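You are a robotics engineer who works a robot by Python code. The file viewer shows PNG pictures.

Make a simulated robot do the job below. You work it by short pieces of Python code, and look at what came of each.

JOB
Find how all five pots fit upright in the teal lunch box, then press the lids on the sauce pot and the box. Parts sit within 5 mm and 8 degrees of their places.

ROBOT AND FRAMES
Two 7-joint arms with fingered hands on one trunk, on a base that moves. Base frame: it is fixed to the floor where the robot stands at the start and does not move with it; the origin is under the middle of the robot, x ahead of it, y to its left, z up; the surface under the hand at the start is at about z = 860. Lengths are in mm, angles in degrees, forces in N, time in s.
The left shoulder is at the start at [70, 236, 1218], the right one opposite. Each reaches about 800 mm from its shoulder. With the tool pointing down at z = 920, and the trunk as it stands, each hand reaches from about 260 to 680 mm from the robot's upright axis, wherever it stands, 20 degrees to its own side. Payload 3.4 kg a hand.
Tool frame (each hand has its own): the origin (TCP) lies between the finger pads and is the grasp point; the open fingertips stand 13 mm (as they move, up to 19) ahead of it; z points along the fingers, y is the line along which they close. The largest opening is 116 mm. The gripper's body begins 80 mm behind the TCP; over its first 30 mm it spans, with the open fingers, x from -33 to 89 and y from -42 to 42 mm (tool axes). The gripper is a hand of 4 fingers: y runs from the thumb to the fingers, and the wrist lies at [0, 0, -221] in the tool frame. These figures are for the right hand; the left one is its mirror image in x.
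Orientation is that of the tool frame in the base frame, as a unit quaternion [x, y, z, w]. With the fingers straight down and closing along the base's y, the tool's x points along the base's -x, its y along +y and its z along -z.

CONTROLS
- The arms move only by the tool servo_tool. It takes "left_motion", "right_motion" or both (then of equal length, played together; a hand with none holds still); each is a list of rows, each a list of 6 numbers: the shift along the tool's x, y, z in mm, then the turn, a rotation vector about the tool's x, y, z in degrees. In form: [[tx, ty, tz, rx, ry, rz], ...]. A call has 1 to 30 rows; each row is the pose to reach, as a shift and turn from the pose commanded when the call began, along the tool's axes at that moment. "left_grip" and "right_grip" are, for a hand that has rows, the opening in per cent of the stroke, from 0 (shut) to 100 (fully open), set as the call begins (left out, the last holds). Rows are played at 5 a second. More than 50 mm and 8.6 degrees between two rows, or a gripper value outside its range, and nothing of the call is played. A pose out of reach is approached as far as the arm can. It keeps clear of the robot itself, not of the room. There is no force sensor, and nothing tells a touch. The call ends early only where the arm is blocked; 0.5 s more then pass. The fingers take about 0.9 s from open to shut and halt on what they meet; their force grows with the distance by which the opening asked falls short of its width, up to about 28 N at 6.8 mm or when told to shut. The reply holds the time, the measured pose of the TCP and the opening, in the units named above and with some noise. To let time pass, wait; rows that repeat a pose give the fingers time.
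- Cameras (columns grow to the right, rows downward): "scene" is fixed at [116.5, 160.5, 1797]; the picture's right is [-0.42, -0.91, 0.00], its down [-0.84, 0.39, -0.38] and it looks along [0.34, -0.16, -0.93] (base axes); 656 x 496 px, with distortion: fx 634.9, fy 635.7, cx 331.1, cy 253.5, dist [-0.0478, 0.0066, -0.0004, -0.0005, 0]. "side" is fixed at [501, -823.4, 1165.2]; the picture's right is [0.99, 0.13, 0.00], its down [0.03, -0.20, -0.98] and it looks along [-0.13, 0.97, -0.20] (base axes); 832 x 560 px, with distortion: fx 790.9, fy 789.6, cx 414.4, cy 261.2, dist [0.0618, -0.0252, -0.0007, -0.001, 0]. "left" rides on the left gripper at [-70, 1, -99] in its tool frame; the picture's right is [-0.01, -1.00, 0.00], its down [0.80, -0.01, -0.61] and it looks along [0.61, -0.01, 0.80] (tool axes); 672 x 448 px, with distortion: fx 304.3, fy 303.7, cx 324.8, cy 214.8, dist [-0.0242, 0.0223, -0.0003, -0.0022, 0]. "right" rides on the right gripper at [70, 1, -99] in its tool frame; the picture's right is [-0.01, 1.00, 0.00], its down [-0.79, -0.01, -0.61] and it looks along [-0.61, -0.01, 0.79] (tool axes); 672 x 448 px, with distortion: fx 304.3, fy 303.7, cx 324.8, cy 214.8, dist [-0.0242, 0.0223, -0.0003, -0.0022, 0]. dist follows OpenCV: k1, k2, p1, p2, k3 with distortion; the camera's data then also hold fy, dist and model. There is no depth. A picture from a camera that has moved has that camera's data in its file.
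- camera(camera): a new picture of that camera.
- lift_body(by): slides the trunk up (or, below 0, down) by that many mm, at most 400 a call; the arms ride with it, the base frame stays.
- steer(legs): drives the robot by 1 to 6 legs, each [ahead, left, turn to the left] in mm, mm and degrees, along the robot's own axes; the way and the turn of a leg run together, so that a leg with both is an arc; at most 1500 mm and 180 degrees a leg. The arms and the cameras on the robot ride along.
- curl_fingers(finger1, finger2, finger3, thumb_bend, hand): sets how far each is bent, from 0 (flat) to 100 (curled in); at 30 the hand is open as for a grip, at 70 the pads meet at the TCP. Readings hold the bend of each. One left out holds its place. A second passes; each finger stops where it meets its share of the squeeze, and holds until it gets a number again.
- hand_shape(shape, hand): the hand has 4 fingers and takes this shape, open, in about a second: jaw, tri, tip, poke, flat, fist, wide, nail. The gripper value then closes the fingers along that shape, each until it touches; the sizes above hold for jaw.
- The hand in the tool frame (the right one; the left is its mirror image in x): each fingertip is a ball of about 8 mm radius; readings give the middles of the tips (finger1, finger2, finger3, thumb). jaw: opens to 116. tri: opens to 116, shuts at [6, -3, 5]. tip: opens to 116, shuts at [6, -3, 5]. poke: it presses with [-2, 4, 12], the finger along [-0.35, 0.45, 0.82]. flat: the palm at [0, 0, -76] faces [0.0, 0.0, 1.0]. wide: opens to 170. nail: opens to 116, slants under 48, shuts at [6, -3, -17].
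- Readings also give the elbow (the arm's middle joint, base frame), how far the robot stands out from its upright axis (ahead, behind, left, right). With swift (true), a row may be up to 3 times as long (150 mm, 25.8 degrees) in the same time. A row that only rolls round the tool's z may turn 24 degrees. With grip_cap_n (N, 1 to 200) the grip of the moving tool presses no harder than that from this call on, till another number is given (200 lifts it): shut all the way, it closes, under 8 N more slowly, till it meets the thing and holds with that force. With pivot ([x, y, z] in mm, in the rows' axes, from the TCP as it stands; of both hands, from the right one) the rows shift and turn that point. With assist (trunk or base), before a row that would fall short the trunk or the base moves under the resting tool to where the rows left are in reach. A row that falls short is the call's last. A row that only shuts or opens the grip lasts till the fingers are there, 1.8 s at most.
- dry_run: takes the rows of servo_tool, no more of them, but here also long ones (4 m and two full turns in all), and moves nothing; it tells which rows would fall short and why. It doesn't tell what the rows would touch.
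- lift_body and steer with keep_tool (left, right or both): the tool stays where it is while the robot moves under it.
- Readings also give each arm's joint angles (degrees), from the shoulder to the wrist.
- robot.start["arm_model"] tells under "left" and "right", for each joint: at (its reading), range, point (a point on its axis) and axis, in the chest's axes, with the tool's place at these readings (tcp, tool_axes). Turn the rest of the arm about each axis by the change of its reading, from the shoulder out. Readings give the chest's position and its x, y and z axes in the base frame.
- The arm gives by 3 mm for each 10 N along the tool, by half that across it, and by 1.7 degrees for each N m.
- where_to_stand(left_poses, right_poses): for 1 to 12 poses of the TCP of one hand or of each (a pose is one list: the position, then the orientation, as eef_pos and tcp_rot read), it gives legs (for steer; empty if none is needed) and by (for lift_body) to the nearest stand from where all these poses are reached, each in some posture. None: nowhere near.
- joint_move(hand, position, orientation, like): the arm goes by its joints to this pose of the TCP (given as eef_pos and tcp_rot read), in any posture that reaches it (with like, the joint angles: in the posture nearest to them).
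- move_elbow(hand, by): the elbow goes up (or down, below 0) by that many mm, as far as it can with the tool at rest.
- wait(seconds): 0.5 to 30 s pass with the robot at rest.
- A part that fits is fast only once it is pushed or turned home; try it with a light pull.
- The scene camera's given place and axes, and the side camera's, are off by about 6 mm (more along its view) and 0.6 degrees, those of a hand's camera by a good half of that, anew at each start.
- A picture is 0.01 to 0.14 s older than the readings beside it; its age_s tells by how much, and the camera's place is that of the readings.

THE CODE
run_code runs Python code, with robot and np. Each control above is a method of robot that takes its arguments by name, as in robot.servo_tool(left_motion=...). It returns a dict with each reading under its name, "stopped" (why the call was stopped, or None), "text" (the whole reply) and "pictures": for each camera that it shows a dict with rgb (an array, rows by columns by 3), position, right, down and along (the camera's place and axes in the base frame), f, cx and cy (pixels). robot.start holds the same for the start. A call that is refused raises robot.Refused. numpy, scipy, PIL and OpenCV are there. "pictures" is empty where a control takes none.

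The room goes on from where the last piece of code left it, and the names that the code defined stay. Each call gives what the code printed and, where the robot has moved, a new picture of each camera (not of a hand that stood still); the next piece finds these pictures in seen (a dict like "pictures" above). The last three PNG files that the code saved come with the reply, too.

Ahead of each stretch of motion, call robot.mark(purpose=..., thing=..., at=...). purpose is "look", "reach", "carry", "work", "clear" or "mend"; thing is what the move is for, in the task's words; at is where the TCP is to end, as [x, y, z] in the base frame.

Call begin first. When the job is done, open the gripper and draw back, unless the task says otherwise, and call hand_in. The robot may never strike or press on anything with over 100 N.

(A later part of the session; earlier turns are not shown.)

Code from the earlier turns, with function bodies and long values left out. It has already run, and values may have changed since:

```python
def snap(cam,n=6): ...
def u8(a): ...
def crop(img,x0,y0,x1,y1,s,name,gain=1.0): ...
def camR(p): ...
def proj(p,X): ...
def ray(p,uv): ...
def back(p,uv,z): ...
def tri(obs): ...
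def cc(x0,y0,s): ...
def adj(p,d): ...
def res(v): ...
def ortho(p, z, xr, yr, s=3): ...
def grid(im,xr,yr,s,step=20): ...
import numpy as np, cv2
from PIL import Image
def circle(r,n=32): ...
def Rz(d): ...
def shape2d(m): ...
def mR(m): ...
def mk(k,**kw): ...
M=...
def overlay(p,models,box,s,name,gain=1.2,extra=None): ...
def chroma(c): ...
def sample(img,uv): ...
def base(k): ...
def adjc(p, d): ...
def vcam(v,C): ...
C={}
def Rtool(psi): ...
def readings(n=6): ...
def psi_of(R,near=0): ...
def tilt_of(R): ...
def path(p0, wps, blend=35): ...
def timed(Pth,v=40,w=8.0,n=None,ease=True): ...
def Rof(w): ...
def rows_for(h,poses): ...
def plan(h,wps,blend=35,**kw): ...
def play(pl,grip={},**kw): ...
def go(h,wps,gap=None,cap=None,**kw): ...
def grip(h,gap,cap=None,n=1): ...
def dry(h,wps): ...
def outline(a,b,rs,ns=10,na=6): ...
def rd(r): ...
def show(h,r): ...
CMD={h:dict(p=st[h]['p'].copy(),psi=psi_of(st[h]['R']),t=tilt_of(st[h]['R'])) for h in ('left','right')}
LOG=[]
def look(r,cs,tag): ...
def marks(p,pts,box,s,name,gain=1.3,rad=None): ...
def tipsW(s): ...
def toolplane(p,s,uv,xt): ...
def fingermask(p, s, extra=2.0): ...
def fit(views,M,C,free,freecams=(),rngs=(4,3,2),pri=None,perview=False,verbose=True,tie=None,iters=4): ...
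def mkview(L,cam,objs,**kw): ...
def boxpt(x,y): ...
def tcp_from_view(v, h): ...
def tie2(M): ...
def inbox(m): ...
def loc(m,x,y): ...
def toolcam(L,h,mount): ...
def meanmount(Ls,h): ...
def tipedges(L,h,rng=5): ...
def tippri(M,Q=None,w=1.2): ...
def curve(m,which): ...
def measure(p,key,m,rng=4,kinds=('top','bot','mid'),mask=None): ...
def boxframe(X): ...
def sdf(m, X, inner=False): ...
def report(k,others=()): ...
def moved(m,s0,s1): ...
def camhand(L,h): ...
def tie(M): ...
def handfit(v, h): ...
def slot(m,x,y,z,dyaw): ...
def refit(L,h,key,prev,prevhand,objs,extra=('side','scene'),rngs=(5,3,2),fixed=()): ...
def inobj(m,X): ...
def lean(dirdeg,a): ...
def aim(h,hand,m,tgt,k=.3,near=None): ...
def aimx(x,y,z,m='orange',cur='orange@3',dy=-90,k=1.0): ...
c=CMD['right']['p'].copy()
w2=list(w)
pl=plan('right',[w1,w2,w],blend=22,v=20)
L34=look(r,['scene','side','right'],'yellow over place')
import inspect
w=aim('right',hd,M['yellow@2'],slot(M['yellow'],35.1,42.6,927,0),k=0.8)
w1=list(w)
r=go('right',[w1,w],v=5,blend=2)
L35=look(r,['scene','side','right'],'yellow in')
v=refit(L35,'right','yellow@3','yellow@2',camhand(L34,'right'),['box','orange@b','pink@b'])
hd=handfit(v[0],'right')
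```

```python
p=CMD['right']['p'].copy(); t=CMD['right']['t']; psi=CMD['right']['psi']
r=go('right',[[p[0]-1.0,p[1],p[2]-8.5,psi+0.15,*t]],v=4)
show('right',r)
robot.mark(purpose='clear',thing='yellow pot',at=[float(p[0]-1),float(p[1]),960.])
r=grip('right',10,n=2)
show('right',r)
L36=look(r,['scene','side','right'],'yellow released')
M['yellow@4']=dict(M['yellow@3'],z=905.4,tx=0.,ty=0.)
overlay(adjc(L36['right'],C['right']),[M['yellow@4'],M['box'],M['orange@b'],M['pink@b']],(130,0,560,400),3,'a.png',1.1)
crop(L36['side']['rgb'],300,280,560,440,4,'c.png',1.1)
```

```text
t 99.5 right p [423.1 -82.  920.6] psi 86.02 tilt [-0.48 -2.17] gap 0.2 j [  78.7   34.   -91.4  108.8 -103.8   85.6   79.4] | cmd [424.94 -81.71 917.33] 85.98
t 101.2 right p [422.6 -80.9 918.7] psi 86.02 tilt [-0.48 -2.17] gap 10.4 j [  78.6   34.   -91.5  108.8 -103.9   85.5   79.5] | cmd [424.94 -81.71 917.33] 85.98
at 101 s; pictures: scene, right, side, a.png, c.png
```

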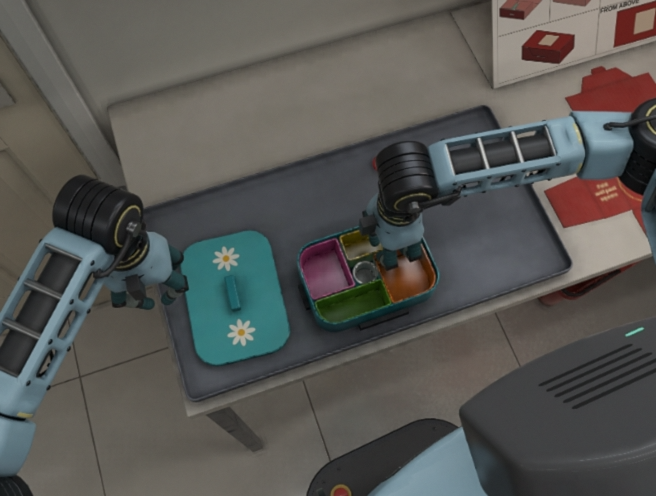

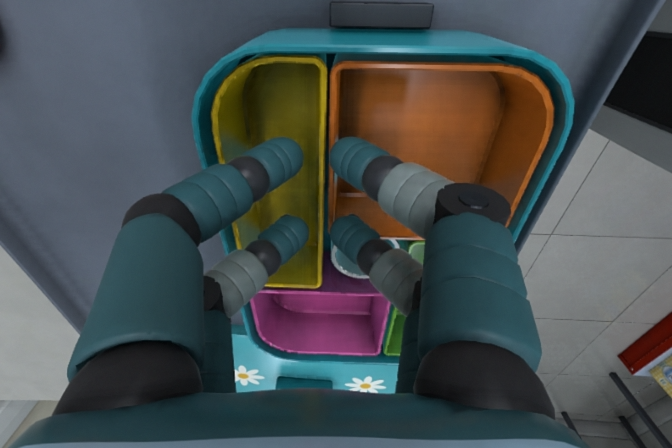

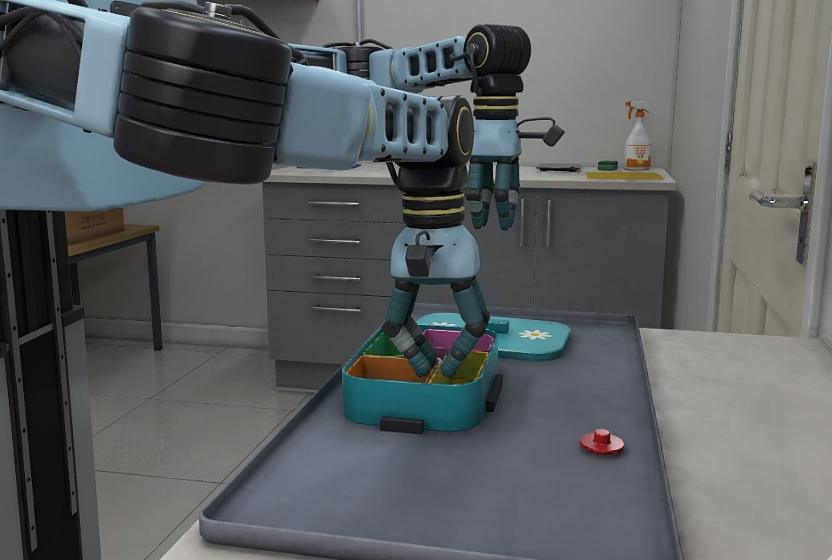

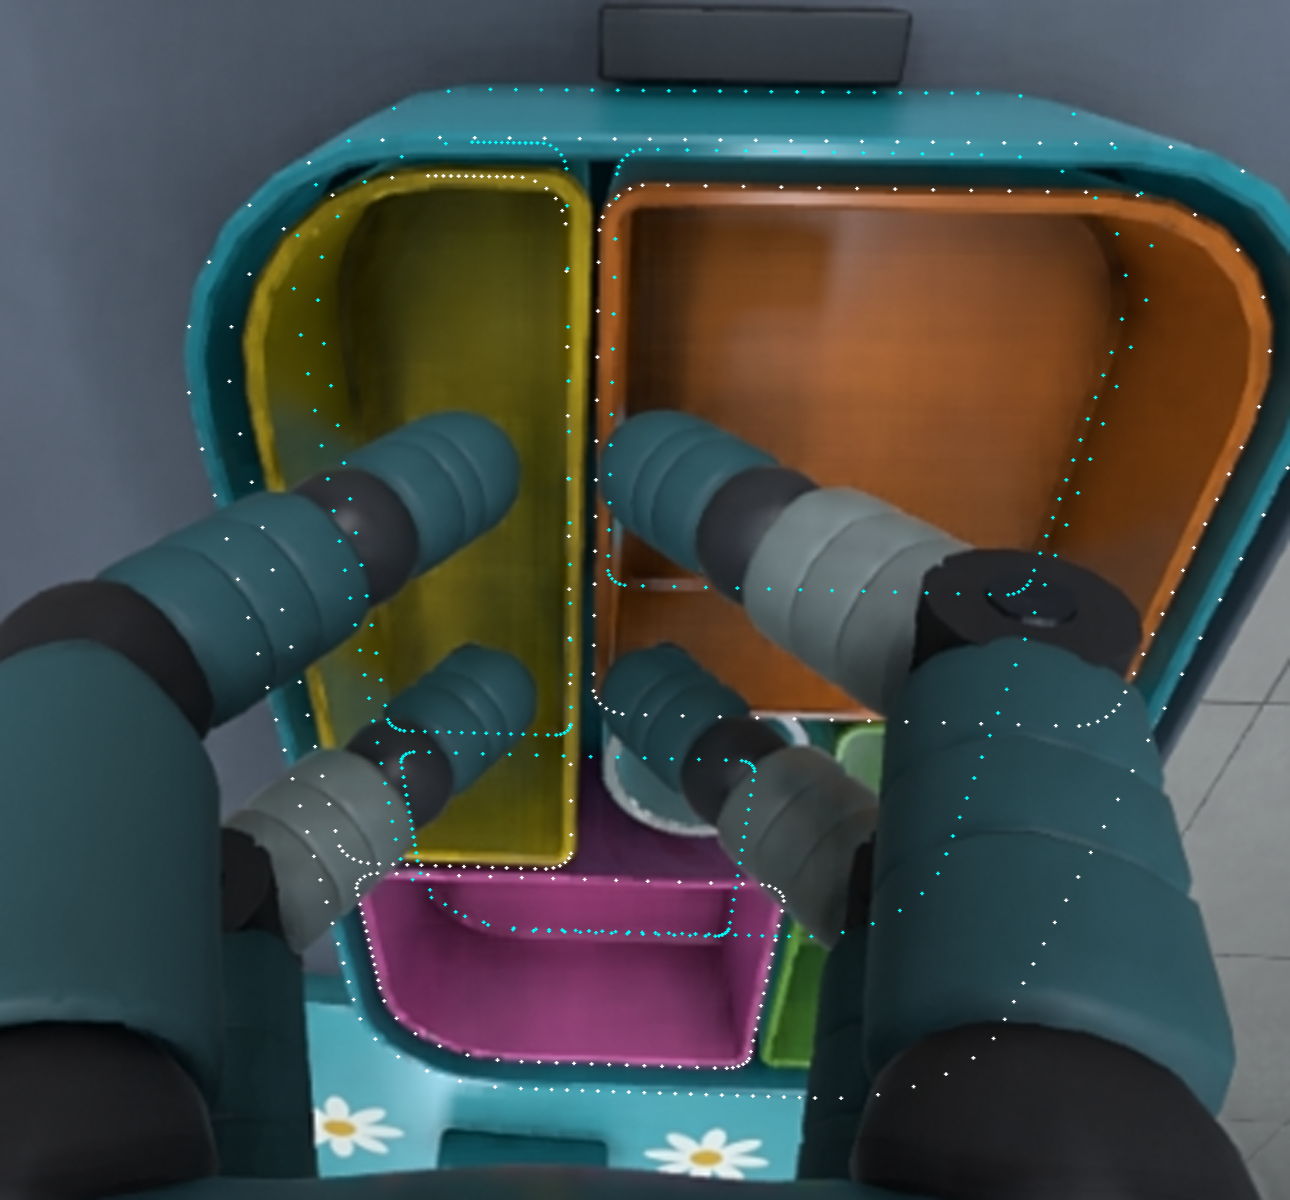

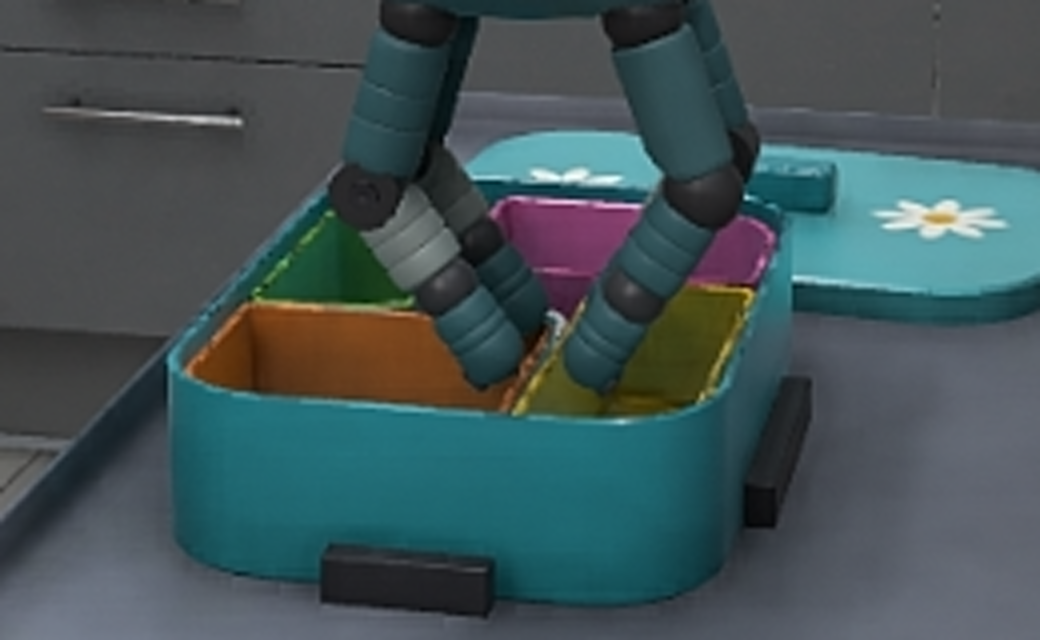

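```python
v=[mkview(L36,'right',['yellow@4','box','orange@b','pink@b']),mkview(L36,'side',['yellow@4']),mkview(L36,'scene',['yellow@4'])]
fit(v,M,C,{'yellow@4':['x','y','z','yaw','tx','ty']},perview=True,rngs=(7,4,2))
report('yellow@4',['orange@b','pink@b','sauce@b'])
print(M['cap'],M.get('knob'),M['sauce@b'])
S=snap('side',12)
crop(S['rgb'],570,415,635,465,16,'a.png',1.2)
best=[]
for i,Lx in enumerate(LOG):
    for c in ('right','left'):
        if c in Lx:
            p=adjc(Lx[c],C[c]); X=np.array([[576.1,-153.2,872]])
            d=((X-p['position'])@camR(p)[2])[0]
            if d>20:
                uv=proj(p,X)[0]
                if 0<uv[0]<672 and 0<uv[1]<448: print(i,Lx['tag'],c,uv.round(),round(d))
```

```text
yellow@4 x=443.73(0.11) y=-76.84(0.16) z=905.41(0.40) yaw=-95.58(0.14) tx=0.04(0.30) ty=-0.40(0.62)
 view 0 right 248 med 0.21 [-0.11  0.42  0.06  0.04  0.01 -0.06]
 view 1 side 15 med 0.63 
 view 2 scene 15 med 0.14 
yellow@4 in box [35.82 42.13 -5.08 -1.29] up vec in box (deg) [ 0.07 -0.4 ]
   top x[-24.0 95.1] y[19.1 65.1] z[905.2 905.6] walls +-97.0 +-66.7 gap box 1.6 orange@b 1.2 pink@b 3.4 sauce@b 3.4
   bot x[-22.3 93.3] y[21.1 63.6] z[869.7 870.2] walls +-97.0 +-66.7 gap box 3.1 orange@b 3.2 pink@b 5.1 sauce@b 5.4
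{'kind': 'cyl', 'x': 576.0653102225965, 'y': -153.17846660229932, 'z': 870.8783724131943, 'yaw': 0, 'a': 37.29590636321932, 'w': 3, 'h': 3, 'tp': 0} {'kind': 'cyl', 'x': 575.5, 'y': -156.6, 'z': 878.2, 'yaw': 0, 'a': 13, 'w': 3, 'h': 9, 'tp': 0} {'kind': 'cyl', 'x': 403.62563730490285, 'y': -33.04533153889934, 'z': 897.6795452269463, 'yaw': 0, 'a': 37.98030554540677, 'w': 2.748688493089645, 'h': 27.04847464208999, 'tp': 0}
0 over sauce right [209. 140.] 181
1 at sauce open right [176. 188.] 142
2 sauce gripped right [177. 188.] 143
6 over green right [ 20. 169.] 201
12 green over place left [564. 299.] 265
13 green entering left [587. 326.] 244
14 green down left [615. 371.] 219
15 flat fingers right [ 18. 170.] 200
19 over pink wall right [320. 350.] 288
20 pink pinched right [319. 377.] 269
21 pink lifted right [318. 364.] 278
26 over orange right [237. 236.] 194
27 orange lifted right [229. 250.] 182
35 yellow over place right [ 4. 10.] 153
at 101 s; pictures: a.png
```

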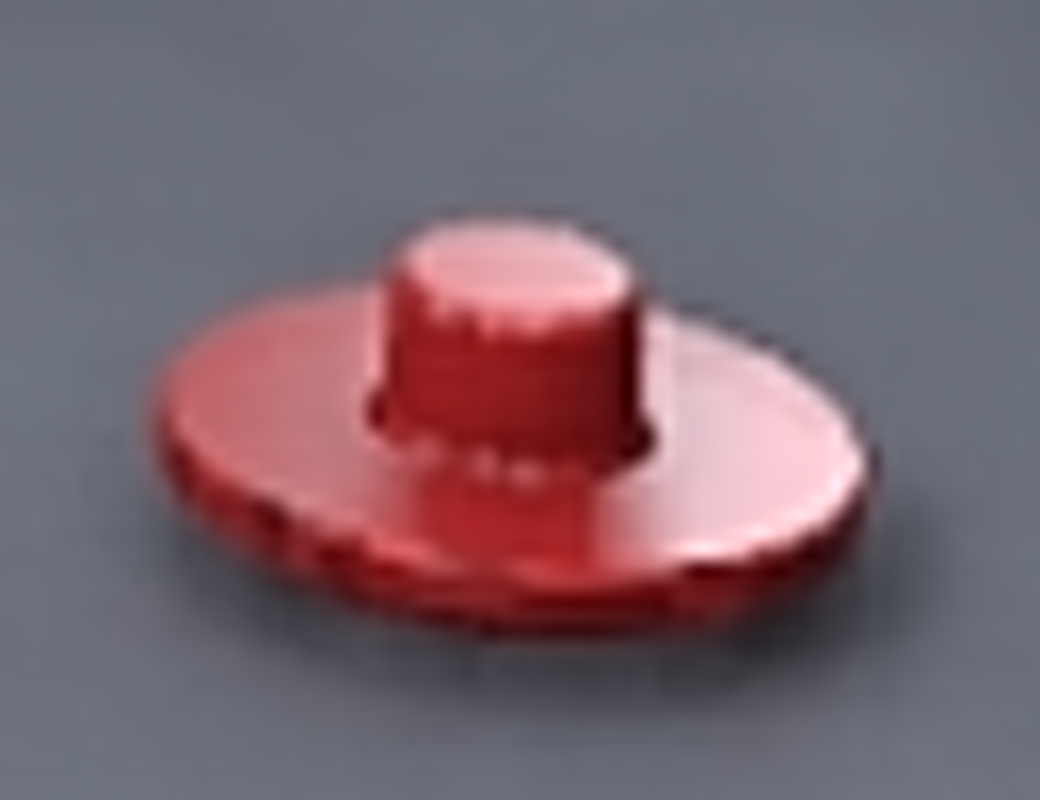

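```python
M['yellow@b']=dict(M['yellow@4'],z=905.4,tx=0.,ty=0.)
M['knob']=dict(M['cap'],a=13.,z=880.5,h=9.6)
ims=[]
for i,c in [(0,'right'),(1,'right'),(26,'right'),(27,'right'),(12,'left'),(6,'right')]:
    p=adjc(LOG[i][c],C[c]); uv=proj(p,np.array([[576.1,-153.2,874]]))[0]
    x0=int(max(0,uv[0]-55)); y0=int(max(0,uv[1]-55))
    overlay(p,[M['cap'],M['knob']],(x0,y0,x0+110,y0+110),4,'t.png',1.2)
    ims.append(np.array(Image.open('t.png')))
Image.fromarray(np.vstack([np.hstack(ims[:3]),np.hstack(ims[3:])])).save('a.png')
overlay(adjc(S,C['side']),[M['cap'],M['knob']],(570,415,635,465),16,'b.png',1.2)
```

```text
at 101 s; pictures: t.png, a.png, b.png
```

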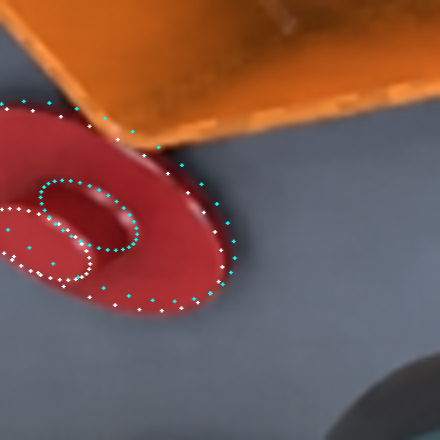

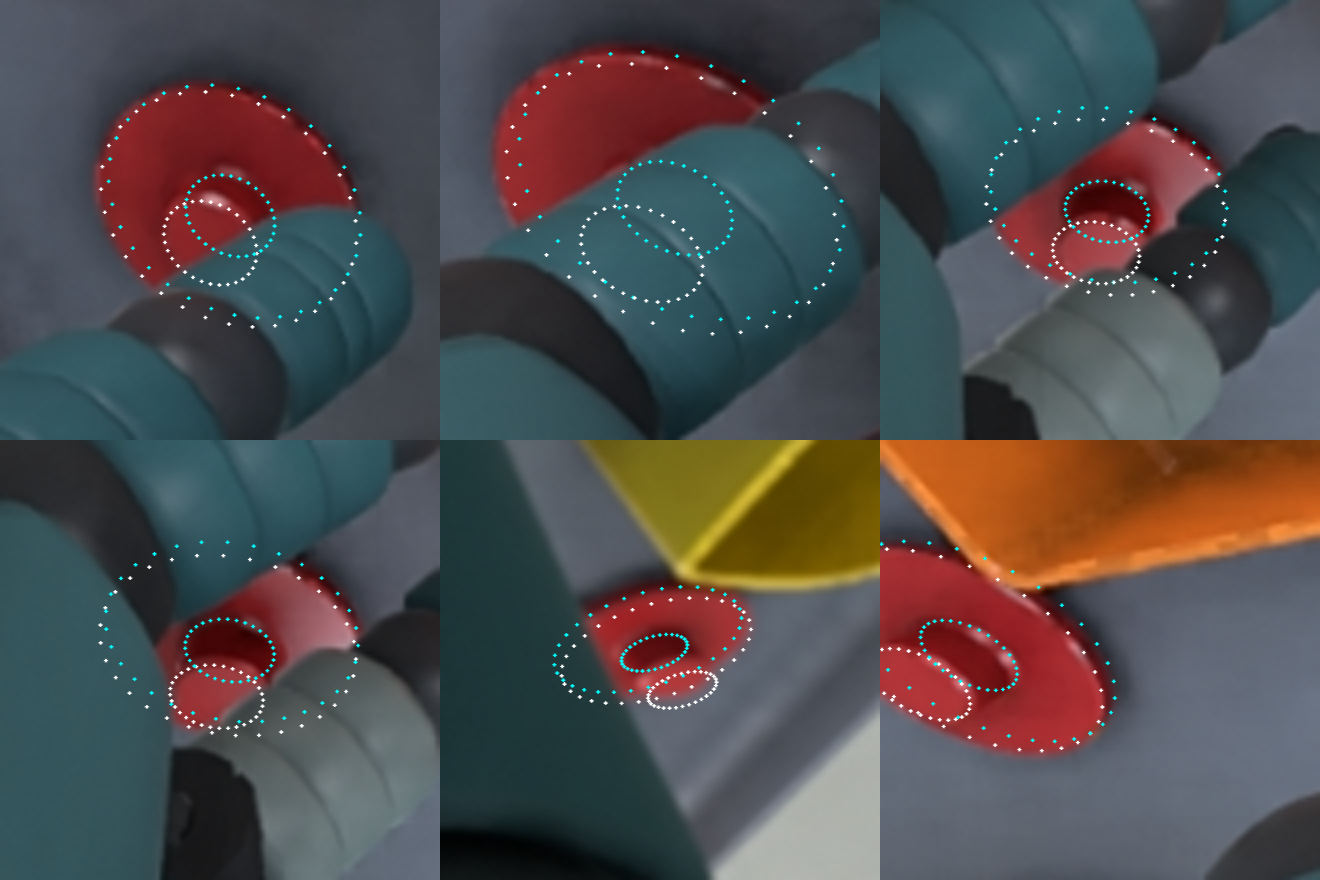

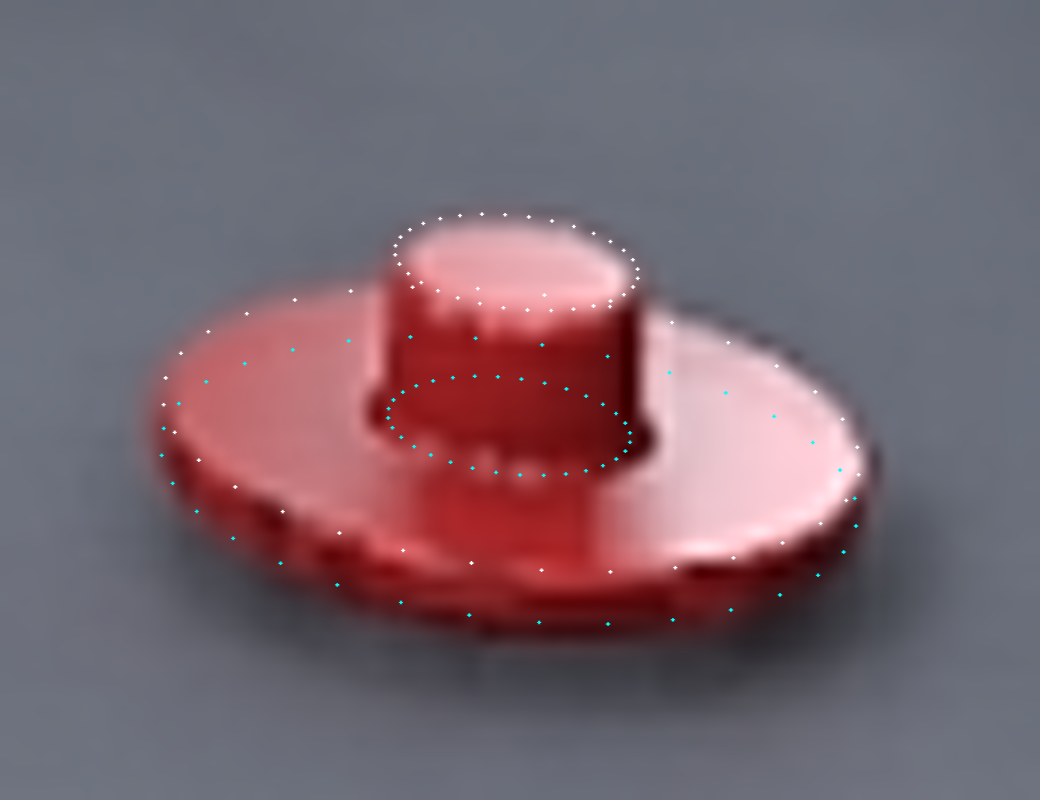

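```python
s=L36['r']['right']; print({k:(v if k!='R' else None) for k,v in s.items()})
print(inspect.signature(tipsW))
try:
    T=tipsW(s); print(T)
except Exception as e: print(e)
pS=adjc(S,C['side'])
marks(pS,np.array(T),(395,335,475,390),14,'a.png',1.8,rad=8)
print(r['text'])
```

```text
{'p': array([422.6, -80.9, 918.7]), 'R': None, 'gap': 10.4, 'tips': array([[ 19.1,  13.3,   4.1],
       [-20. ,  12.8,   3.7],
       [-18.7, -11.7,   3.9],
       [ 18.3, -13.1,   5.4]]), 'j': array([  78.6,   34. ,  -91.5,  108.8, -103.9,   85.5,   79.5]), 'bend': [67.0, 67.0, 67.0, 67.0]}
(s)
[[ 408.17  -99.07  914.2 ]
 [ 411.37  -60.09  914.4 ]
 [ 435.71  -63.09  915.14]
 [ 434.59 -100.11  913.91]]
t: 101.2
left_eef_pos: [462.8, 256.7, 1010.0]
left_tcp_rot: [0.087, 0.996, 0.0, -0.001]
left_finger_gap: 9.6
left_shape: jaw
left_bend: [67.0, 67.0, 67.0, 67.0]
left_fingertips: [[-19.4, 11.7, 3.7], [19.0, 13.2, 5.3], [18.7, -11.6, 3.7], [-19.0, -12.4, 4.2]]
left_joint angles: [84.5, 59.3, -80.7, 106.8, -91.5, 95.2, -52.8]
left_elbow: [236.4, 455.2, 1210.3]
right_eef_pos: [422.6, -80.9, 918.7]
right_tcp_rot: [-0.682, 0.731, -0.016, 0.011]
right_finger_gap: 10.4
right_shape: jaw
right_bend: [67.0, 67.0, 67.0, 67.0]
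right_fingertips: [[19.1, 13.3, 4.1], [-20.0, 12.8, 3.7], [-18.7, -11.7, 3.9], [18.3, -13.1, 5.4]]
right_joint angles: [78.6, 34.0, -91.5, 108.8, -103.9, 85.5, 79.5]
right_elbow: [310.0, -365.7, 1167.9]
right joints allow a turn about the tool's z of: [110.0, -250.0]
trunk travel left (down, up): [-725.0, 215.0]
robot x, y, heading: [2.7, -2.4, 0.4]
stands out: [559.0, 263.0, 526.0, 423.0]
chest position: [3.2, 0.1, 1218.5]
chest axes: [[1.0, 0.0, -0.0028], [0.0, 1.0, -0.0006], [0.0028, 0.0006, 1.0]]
at 101 s; pictures: a.png
```

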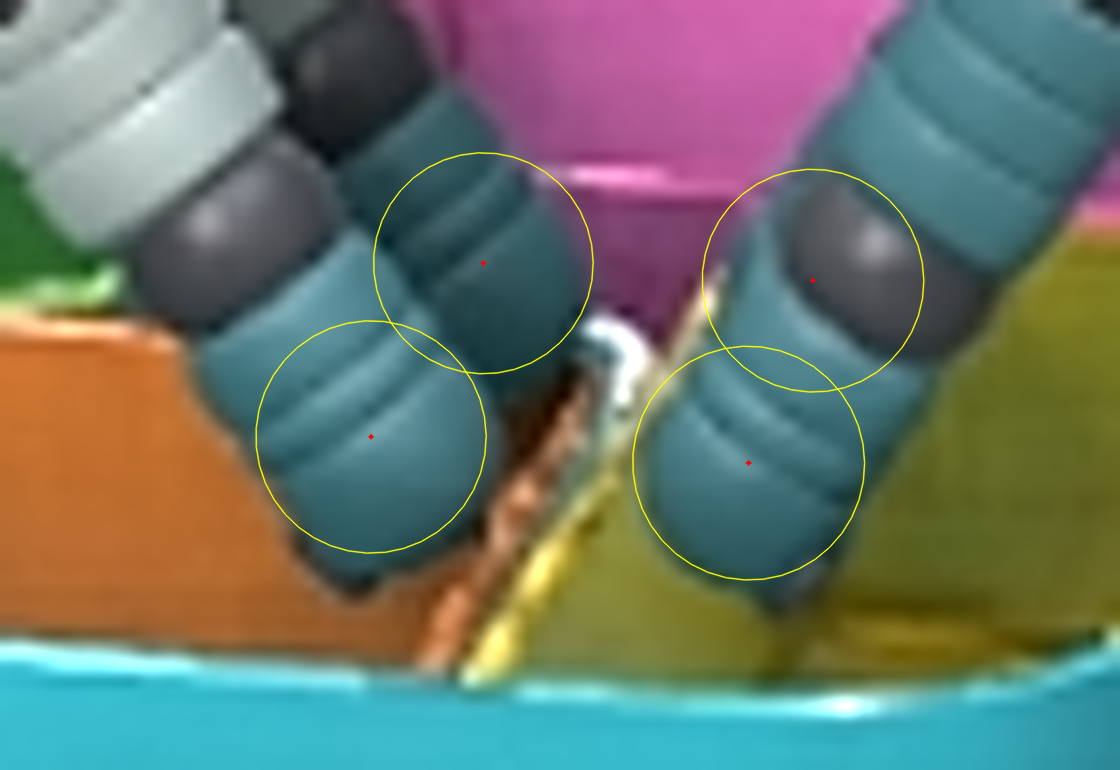

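```python
for i,Lx in enumerate(LOG):
    for h in ('right','left'):
        s=Lx['r'].get(h)
        if s is not None and h in Lx: print(i,Lx['tag'],h,s['gap'],s.get('bend'),s['tips'].tolist())
```

```text
0 over sauce right 45.5 [54.0, 54.0, 54.0, 54.0] [[19.4, 30.8, 5.5], [-18.7, 30.2, 5.0], [-18.9, -31.1, 4.5], [19.3, -30.6, 5.0]]
1 at sauce open right 33.1 [58.0, 58.0, 58.0, 59.0] [[19.0, 24.3, 5.2], [-18.4, 25.0, 5.0], [-19.0, -25.0, 4.9], [19.3, -25.1, 4.6]]
2 sauce gripped right 16.0 [68.0, 65.0, 68.0, 65.0] [[19.1, 11.7, 3.2], [-18.4, 15.6, 3.7], [-18.9, -12.4, 3.2], [18.5, -14.1, 3.4]]
3 sauce over place right 16.0 [68.0, 65.0, 68.0, 65.0] [[19.1, 11.7, 3.2], [-18.4, 15.6, 3.7], [-18.9, -12.4, 3.2], [18.5, -14.1, 3.4]]
4 sauce down right 15.8 [68.0, 65.0, 68.0, 65.0] [[19.1, 11.7, 3.2], [-18.6, 14.8, 4.8], [-18.9, -12.4, 3.2], [18.5, -14.1, 3.4]]
5 sauce released right 39.8 [56.0, 56.0, 56.0, 56.0] [[18.5, 28.3, 5.3], [-19.2, 28.0, 4.9], [-19.1, -28.4, 5.0], [17.7, -29.7, 5.7]]
6 over green right 40.1 [56.0, 56.0, 56.0, 56.0] [[18.5, 28.3, 5.3], [-19.2, 28.0, 4.9], [-19.1, -28.4, 5.0], [17.8, -28.1, 4.6]]
6 over green left 13.5 [65.0, 65.0, 65.0, 66.0] [[-19.7, 14.5, 6.3], [19.0, 15.2, 5.6], [19.0, -14.2, 5.3], [-19.0, -14.1, 4.8]]
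7 green pinched left 0.1 [70.0, 71.0, 71.0, 70.0] [[-18.7, 7.1, 4.8], [18.7, 7.6, 3.9], [19.2, -7.5, 3.7], [-19.3, -6.3, 3.5]]
8 green lifted left 0.1 [70.0, 71.0, 71.0, 71.0] [[-18.7, 8.2, 3.6], [18.7, 7.6, 3.9], [19.2, -7.5, 3.7], [-19.3, -6.3, 3.5]]
9 green lowered left 0.1 [70.0, 71.0, 71.0, 71.0] [[-18.7, 8.2, 3.6], [18.7, 7.6, 3.9], [19.2, -7.5, 3.7], [-19.3, -6.3, 3.5]]
10 green regripped left 0.0 [71.0, 71.0, 71.0, 72.0] [[-19.0, 5.9, 4.6], [18.6, 6.6, 4.1], [19.4, -5.8, 4.4], [-18.6, -5.4, 2.5]]
11 green lifted 2 left 0.0 [71.0, 71.0, 71.0, 72.0] [[-19.0, 5.9, 4.6], [18.6, 6.6, 4.1], [19.4, -5.8, 4.4], [-18.6, -5.4, 2.5]]
12 green over place left 0.0 [71.0, 71.0, 71.0, 72.0] [[-19.0, 5.9, 4.6], [18.6, 6.6, 4.1], [19.4, -5.8, 4.4], [-18.6, -5.4, 2.5]]
13 green entering left 0.0 [71.0, 71.0, 71.0, 72.0] [[-19.0, 5.9, 4.6], [18.6, 6.6, 4.1], [19.4, -5.8, 4.4], [-18.6, -5.4, 2.5]]
14 green down left 0.0 [71.0, 71.0, 71.0, 73.0] [[-19.0, 5.9, 4.6], [18.6, 6.6, 4.1], [19.4, -5.8, 4.4], [-18.6, -5.4, 2.5]]
15 flat fingers right 126.4 [33.0, 33.0, 32.0, 31.0] [[19.5, 61.7, 2.2], [-19.1, 61.8, 1.9], [-18.9, -63.7, 2.2], [17.6, -79.1, -2.3]]
16 over pink right 24.0 [64.0, 64.0, 64.0, 61.0] [[18.9, 17.0, 4.0], [-18.4, 17.0, 3.5], [-19.8, -17.9, 3.9], [18.2, -19.6, 4.0]]
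17 pink spread right 41.9 [57.0, 56.0, 55.0, 55.0] [[19.0, 26.6, 5.0], [-19.0, 29.2, 4.1], [-18.9, -30.0, 4.6], [18.7, -28.4, 4.1]]
18 flat shape right 0.2 [52.0, 64.0, 64.0, 0.0] [[18.4, 28.8, 15.4], [-18.5, 11.8, 12.5], [-19.0, -11.4, 13.8], [18.5, 19.0, 3.2]]
19 over pink wall right 11.5 [66.0, 66.0, 66.0, 66.0] [[20.1, 14.0, 3.6], [-19.0, 13.0, 3.8], [-19.3, -14.2, 4.1], [18.9, -14.4, 5.1]]
20 pink pinched right 0.0 [70.0, 71.0, 71.0, 71.0] [[18.4, 7.2, 4.1], [-19.2, 6.8, 4.0], [-18.8, -5.8, 3.3], [20.0, -5.0, 3.7]]
21 pink lifted right 0.0 [70.0, 71.0, 71.0, 71.0] [[18.4, 7.2, 4.1], [-19.2, 6.8, 4.0], [-18.8, -5.8, 3.3], [20.0, -5.0, 3.7]]
22 pink over place right 0.0 [71.0, 71.0, 71.0, 71.0] [[18.4, 7.2, 4.1], [-19.2, 6.8, 4.0], [-18.8, -5.8, 3.3], [18.0, -4.6, 4.7]]
23 pink entering right 0.0 [71.0, 71.0, 71.0, 70.0] [[18.4, 7.2, 4.1], [-19.2, 6.8, 4.0], [-18.8, -5.8, 3.3], [18.0, -4.6, 4.7]]
24 pink released right 4.4 [68.0, 69.0, 70.0, 69.0] [[19.1, 11.4, 4.1], [-19.0, 10.3, 3.9], [-19.5, -8.7, 4.0], [18.8, -8.7, 3.9]]
25 pink settled right 6.2 [68.0, 68.0, 68.0, 67.0] [[19.1, 11.4, 4.1], [-19.0, 10.9, 5.1], [-19.5, -10.7, 5.1], [18.1, -11.1, 3.3]]
26 over orange right 12.2 [66.0, 66.0, 66.0, 65.0] [[18.7, 13.3, 4.6], [-18.8, 13.5, 5.8], [-19.2, -14.0, 4.8], [19.4, -14.7, 4.3]]
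27 orange lifted right 1.0 [71.0, 71.0, 71.0, 73.0] [[19.0, 6.9, 4.5], [-19.6, 6.3, 3.2], [-19.1, -6.0, 3.6], [18.5, -4.7, 3.4]]
28 orange over place right 1.0 [71.0, 71.0, 71.0, 73.0] [[19.0, 6.9, 4.5], [-18.9, 6.6, 4.1], [-19.1, -6.0, 3.6], [18.5, -4.7, 3.4]]
29 orange entering right 1.0 [71.0, 71.0, 71.0, 73.0] [[19.0, 6.9, 4.5], [-18.9, 6.6, 4.1], [-19.1, -6.0, 3.6], [18.5, -4.7, 3.4]]
30 orange down right 0.8 [71.0, 71.0, 71.0, 73.0] [[19.0, 6.9, 4.5], [-18.9, 5.7, 4.1], [-19.1, -6.0, 3.6], [18.5, -4.7, 3.4]]
31 orange released right 10.8 [67.0, 67.0, 67.0, 66.0] [[19.1, 13.4, 5.5], [-18.8, 12.6, 3.6], [-18.6, -13.6, 3.4], [19.2, -12.8, 3.9]]
32 over yellow right 11.9 [66.0, 67.0, 67.0, 66.0] [[18.3, 13.6, 5.9], [-18.8, 12.6, 3.6], [-18.6, -13.6, 3.4], [19.2, -12.8, 3.9]]
33 at yellow right 11.9 [66.0, 67.0, 67.0, 66.0] [[18.3, 13.6, 5.9], [-18.8, 12.6, 3.6], [-18.6, -13.6, 3.4], [19.2, -12.8, 3.9]]
34 yellow lifted right 0.4 [71.0, 71.0, 71.0, 72.0] [[19.6, 7.7, 3.5], [-18.5, 6.6, 3.9], [-19.3, -5.1, 5.0], [19.1, -4.9, 3.2]]
35 yellow over place right 0.2 [71.0, 71.0, 71.0, 72.0] [[19.6, 7.7, 3.5], [-19.4, 6.6, 4.3], [-19.3, -5.1, 5.0], [18.5, -5.5, 4.2]]
36 yellow in right 0.2 [71.0, 71.0, 71.0, 72.0] [[19.6, 7.7, 3.5], [-19.4, 6.6, 4.3], [-19.3, -5.1, 5.0], [18.5, -5.5, 4.2]]
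37 yellow released right 10.4 [67.0, 67.0, 67.0, 67.0] [[19.1, 13.3, 4.1], [-20.0, 12.8, 3.7], [-18.7, -11.7, 3.9], [18.3, -13.1, 5.4]]
at 101 s; pictures: none, as the robot has not moved
```

```python
p=CMD['right']['p'].copy(); t=CMD['right']['t']; psi=CMD['right']['psi']
wps=[[p[0],p[1],955,psi,*t],[586,-143,945,40.7,0,0]]
print(dry('right',wps+[[590.5,-140.8,885,40.7,0,0]]))
robot.mark(purpose='reach',thing='sauce pot lid',at=[590.,-141.,886.])
r=go('right',wps,blend=25)
show('right',r)
r=robot.hand_shape(shape='tip',hand='right')
s=show('right',r); print(s['tips'],s['bend'])
L37=look(r,['scene','side','right'],'over cap, tip shape')
crop(L37['side']['rgb'],480,220,740,480,4,'a.png',1.3)
```

```text
every row is in reach
right fingertips at the last pose, as now bent (base frame): [[566.0, -142.0, 881.0], [595.0, -118.0, 881.0], [611.0, -137.0, 882.0], [583.0, -162.0, 880.0]]
{'stopped': None, 'text': 'every row is in reach\nright fingertips at the last pose, as now bent (base frame): [[566.0, -142.0, 881.0], [595.0, -118.0, 881.0], [611.0, -137.0, 882.0], [583.0, -162.0, 880.0]]', 'every row is in reach': '', 'right fingertips at the last pose, as now bent (base frame)': [[566.0, -142.0, 881.0], [595.0, -118.0, 881.0], [611.0, -137.0, 882.0], [583.0, -162.0, 880.0]], 'pictures': {}}
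t 103.3 right p [ 584.4 -140.8  944.6] psi 40.60 tilt [-0.04  0.11] gap 10.0 j [ 81.5  23.  -84.9  63.4 -97.9  88.   89.5] | cmd [ 586. -143.  945.] 40.70
t 104.2 right p [ 584.4 -141.   944.5] psi 40.75 tilt [-0.21 -0.08] gap 115.4 j [ 81.5  23.  -84.9  63.6 -98.   87.9  89.6] | cmd [ 586. -143.  945.] 40.70
[[ 18.6  63.7   6.6]
 [-19.2  64.1   4.5]
 [-19.8 -64.3   6.7]
 [ 18.9 -64.8   4.9]] [31.0, 31.0, 31.0, 30.0]
at 104 s; pictures: scene, right, side, a.png
```

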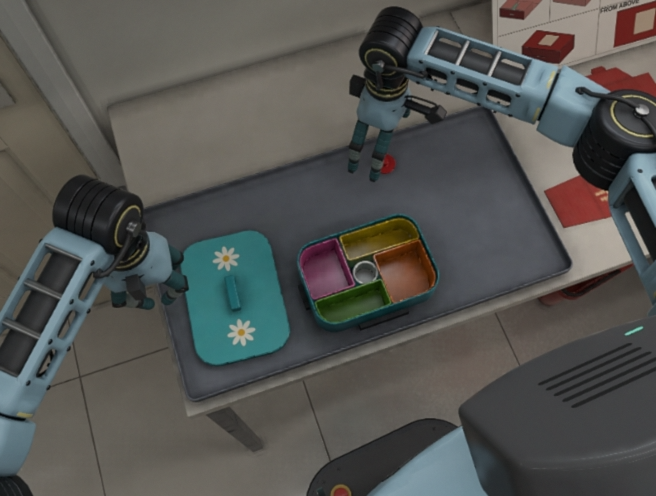

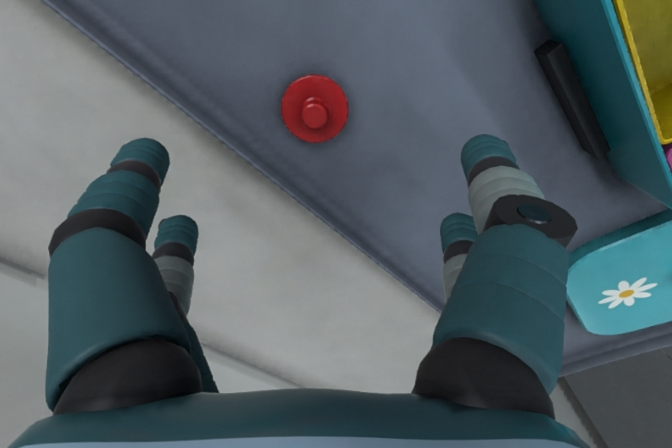

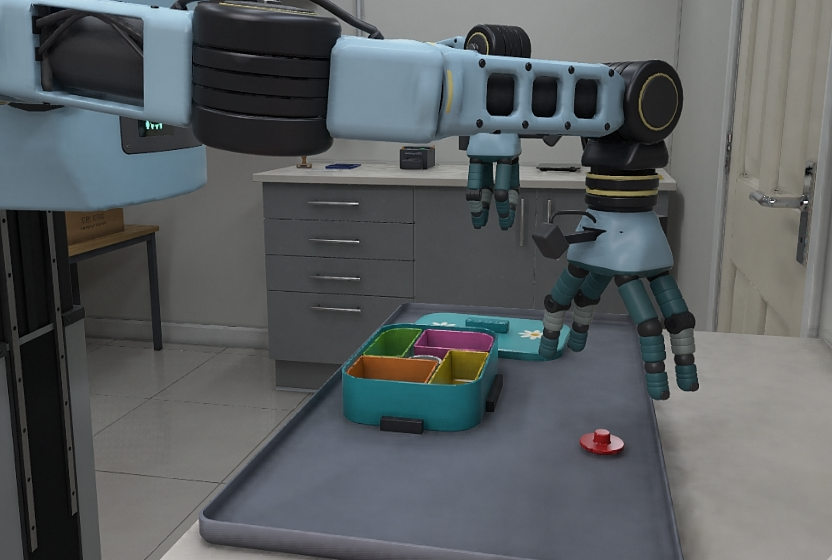

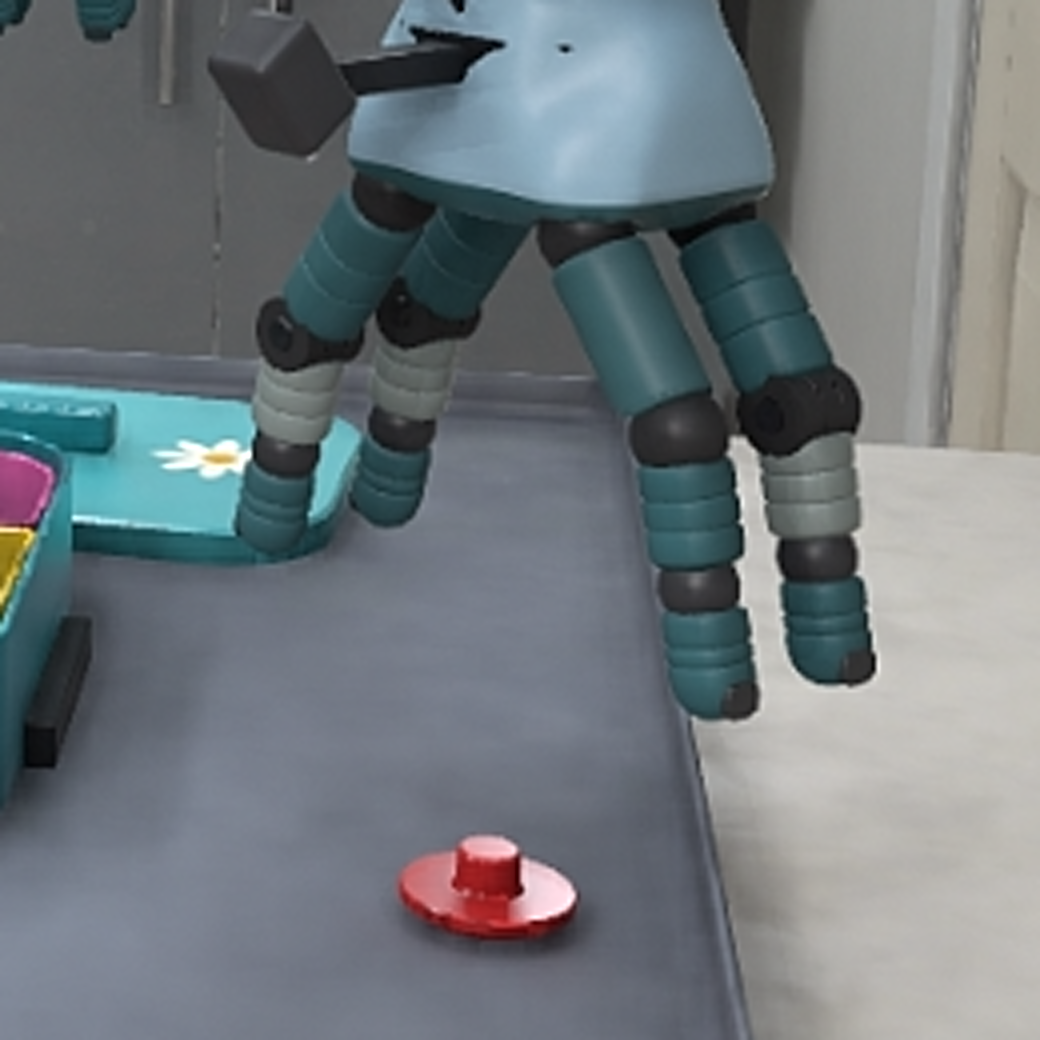

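```python
M['cap']['a']=38.5
v=[mkview(L37,'right',['cap','box']),mkview(L37,'side',['cap']),mkview(L37,'scene',['cap'])]
fit(v,M,C,{'cap':['x','y','z','a']},perview=True,rngs=(5,3,2))
M['knob']=dict(M['cap'],a=14.,z=M['cap']['z']+10,h=10.)
overlay(vcam(v[0],C),[M['cap'],M['knob']],(270,60,360,155),10,'a.png',1.3)
overlay(vcam(v[1],C),[M['cap'],M['knob']],(570,415,635,465),16,'b.png',1.2)
r=go('right',[[588,-143,912,40.7,0,0]],gap=26)
s=show('right',r); print(s['tips'],s['bend'])
L38=look(r,['scene','side','right'],'over cap, tip narrowed')
crop(L38['side']['rgb'],480,220,740,480,4,'c.png',1.3)
```

```text
cap x=576.23(0.28) y=-152.80(0.46) z=870.68(0.32) a=37.64(0.25)
 view 0 right 43 med 0.09 [ 0.43 -0.45  0.11  0.03  0.06 -0.06]
 view 1 side 31 med 0.16 
 view 2 scene 18 med 0.15 
t 105.0 right p [ 586.3 -142.4  911.3] psi 40.75 tilt [-0.11 -0.04] gap 75.2 j [ 78.7  21.7 -86.1  60.7 -99.3  84.5  88.4] | cmd [ 588. -143.  912.] 40.70
[[ 18.8  45.    5.2]
 [-18.8  46.4   5.1]
 [-19.  -45.2   5. ]
 [ 19.7 -43.8   5.3]] [44.0, 44.0, 44.0, 45.0]
at 106 s; pictures: scene, right, side, a.png, b.png, c.png
```

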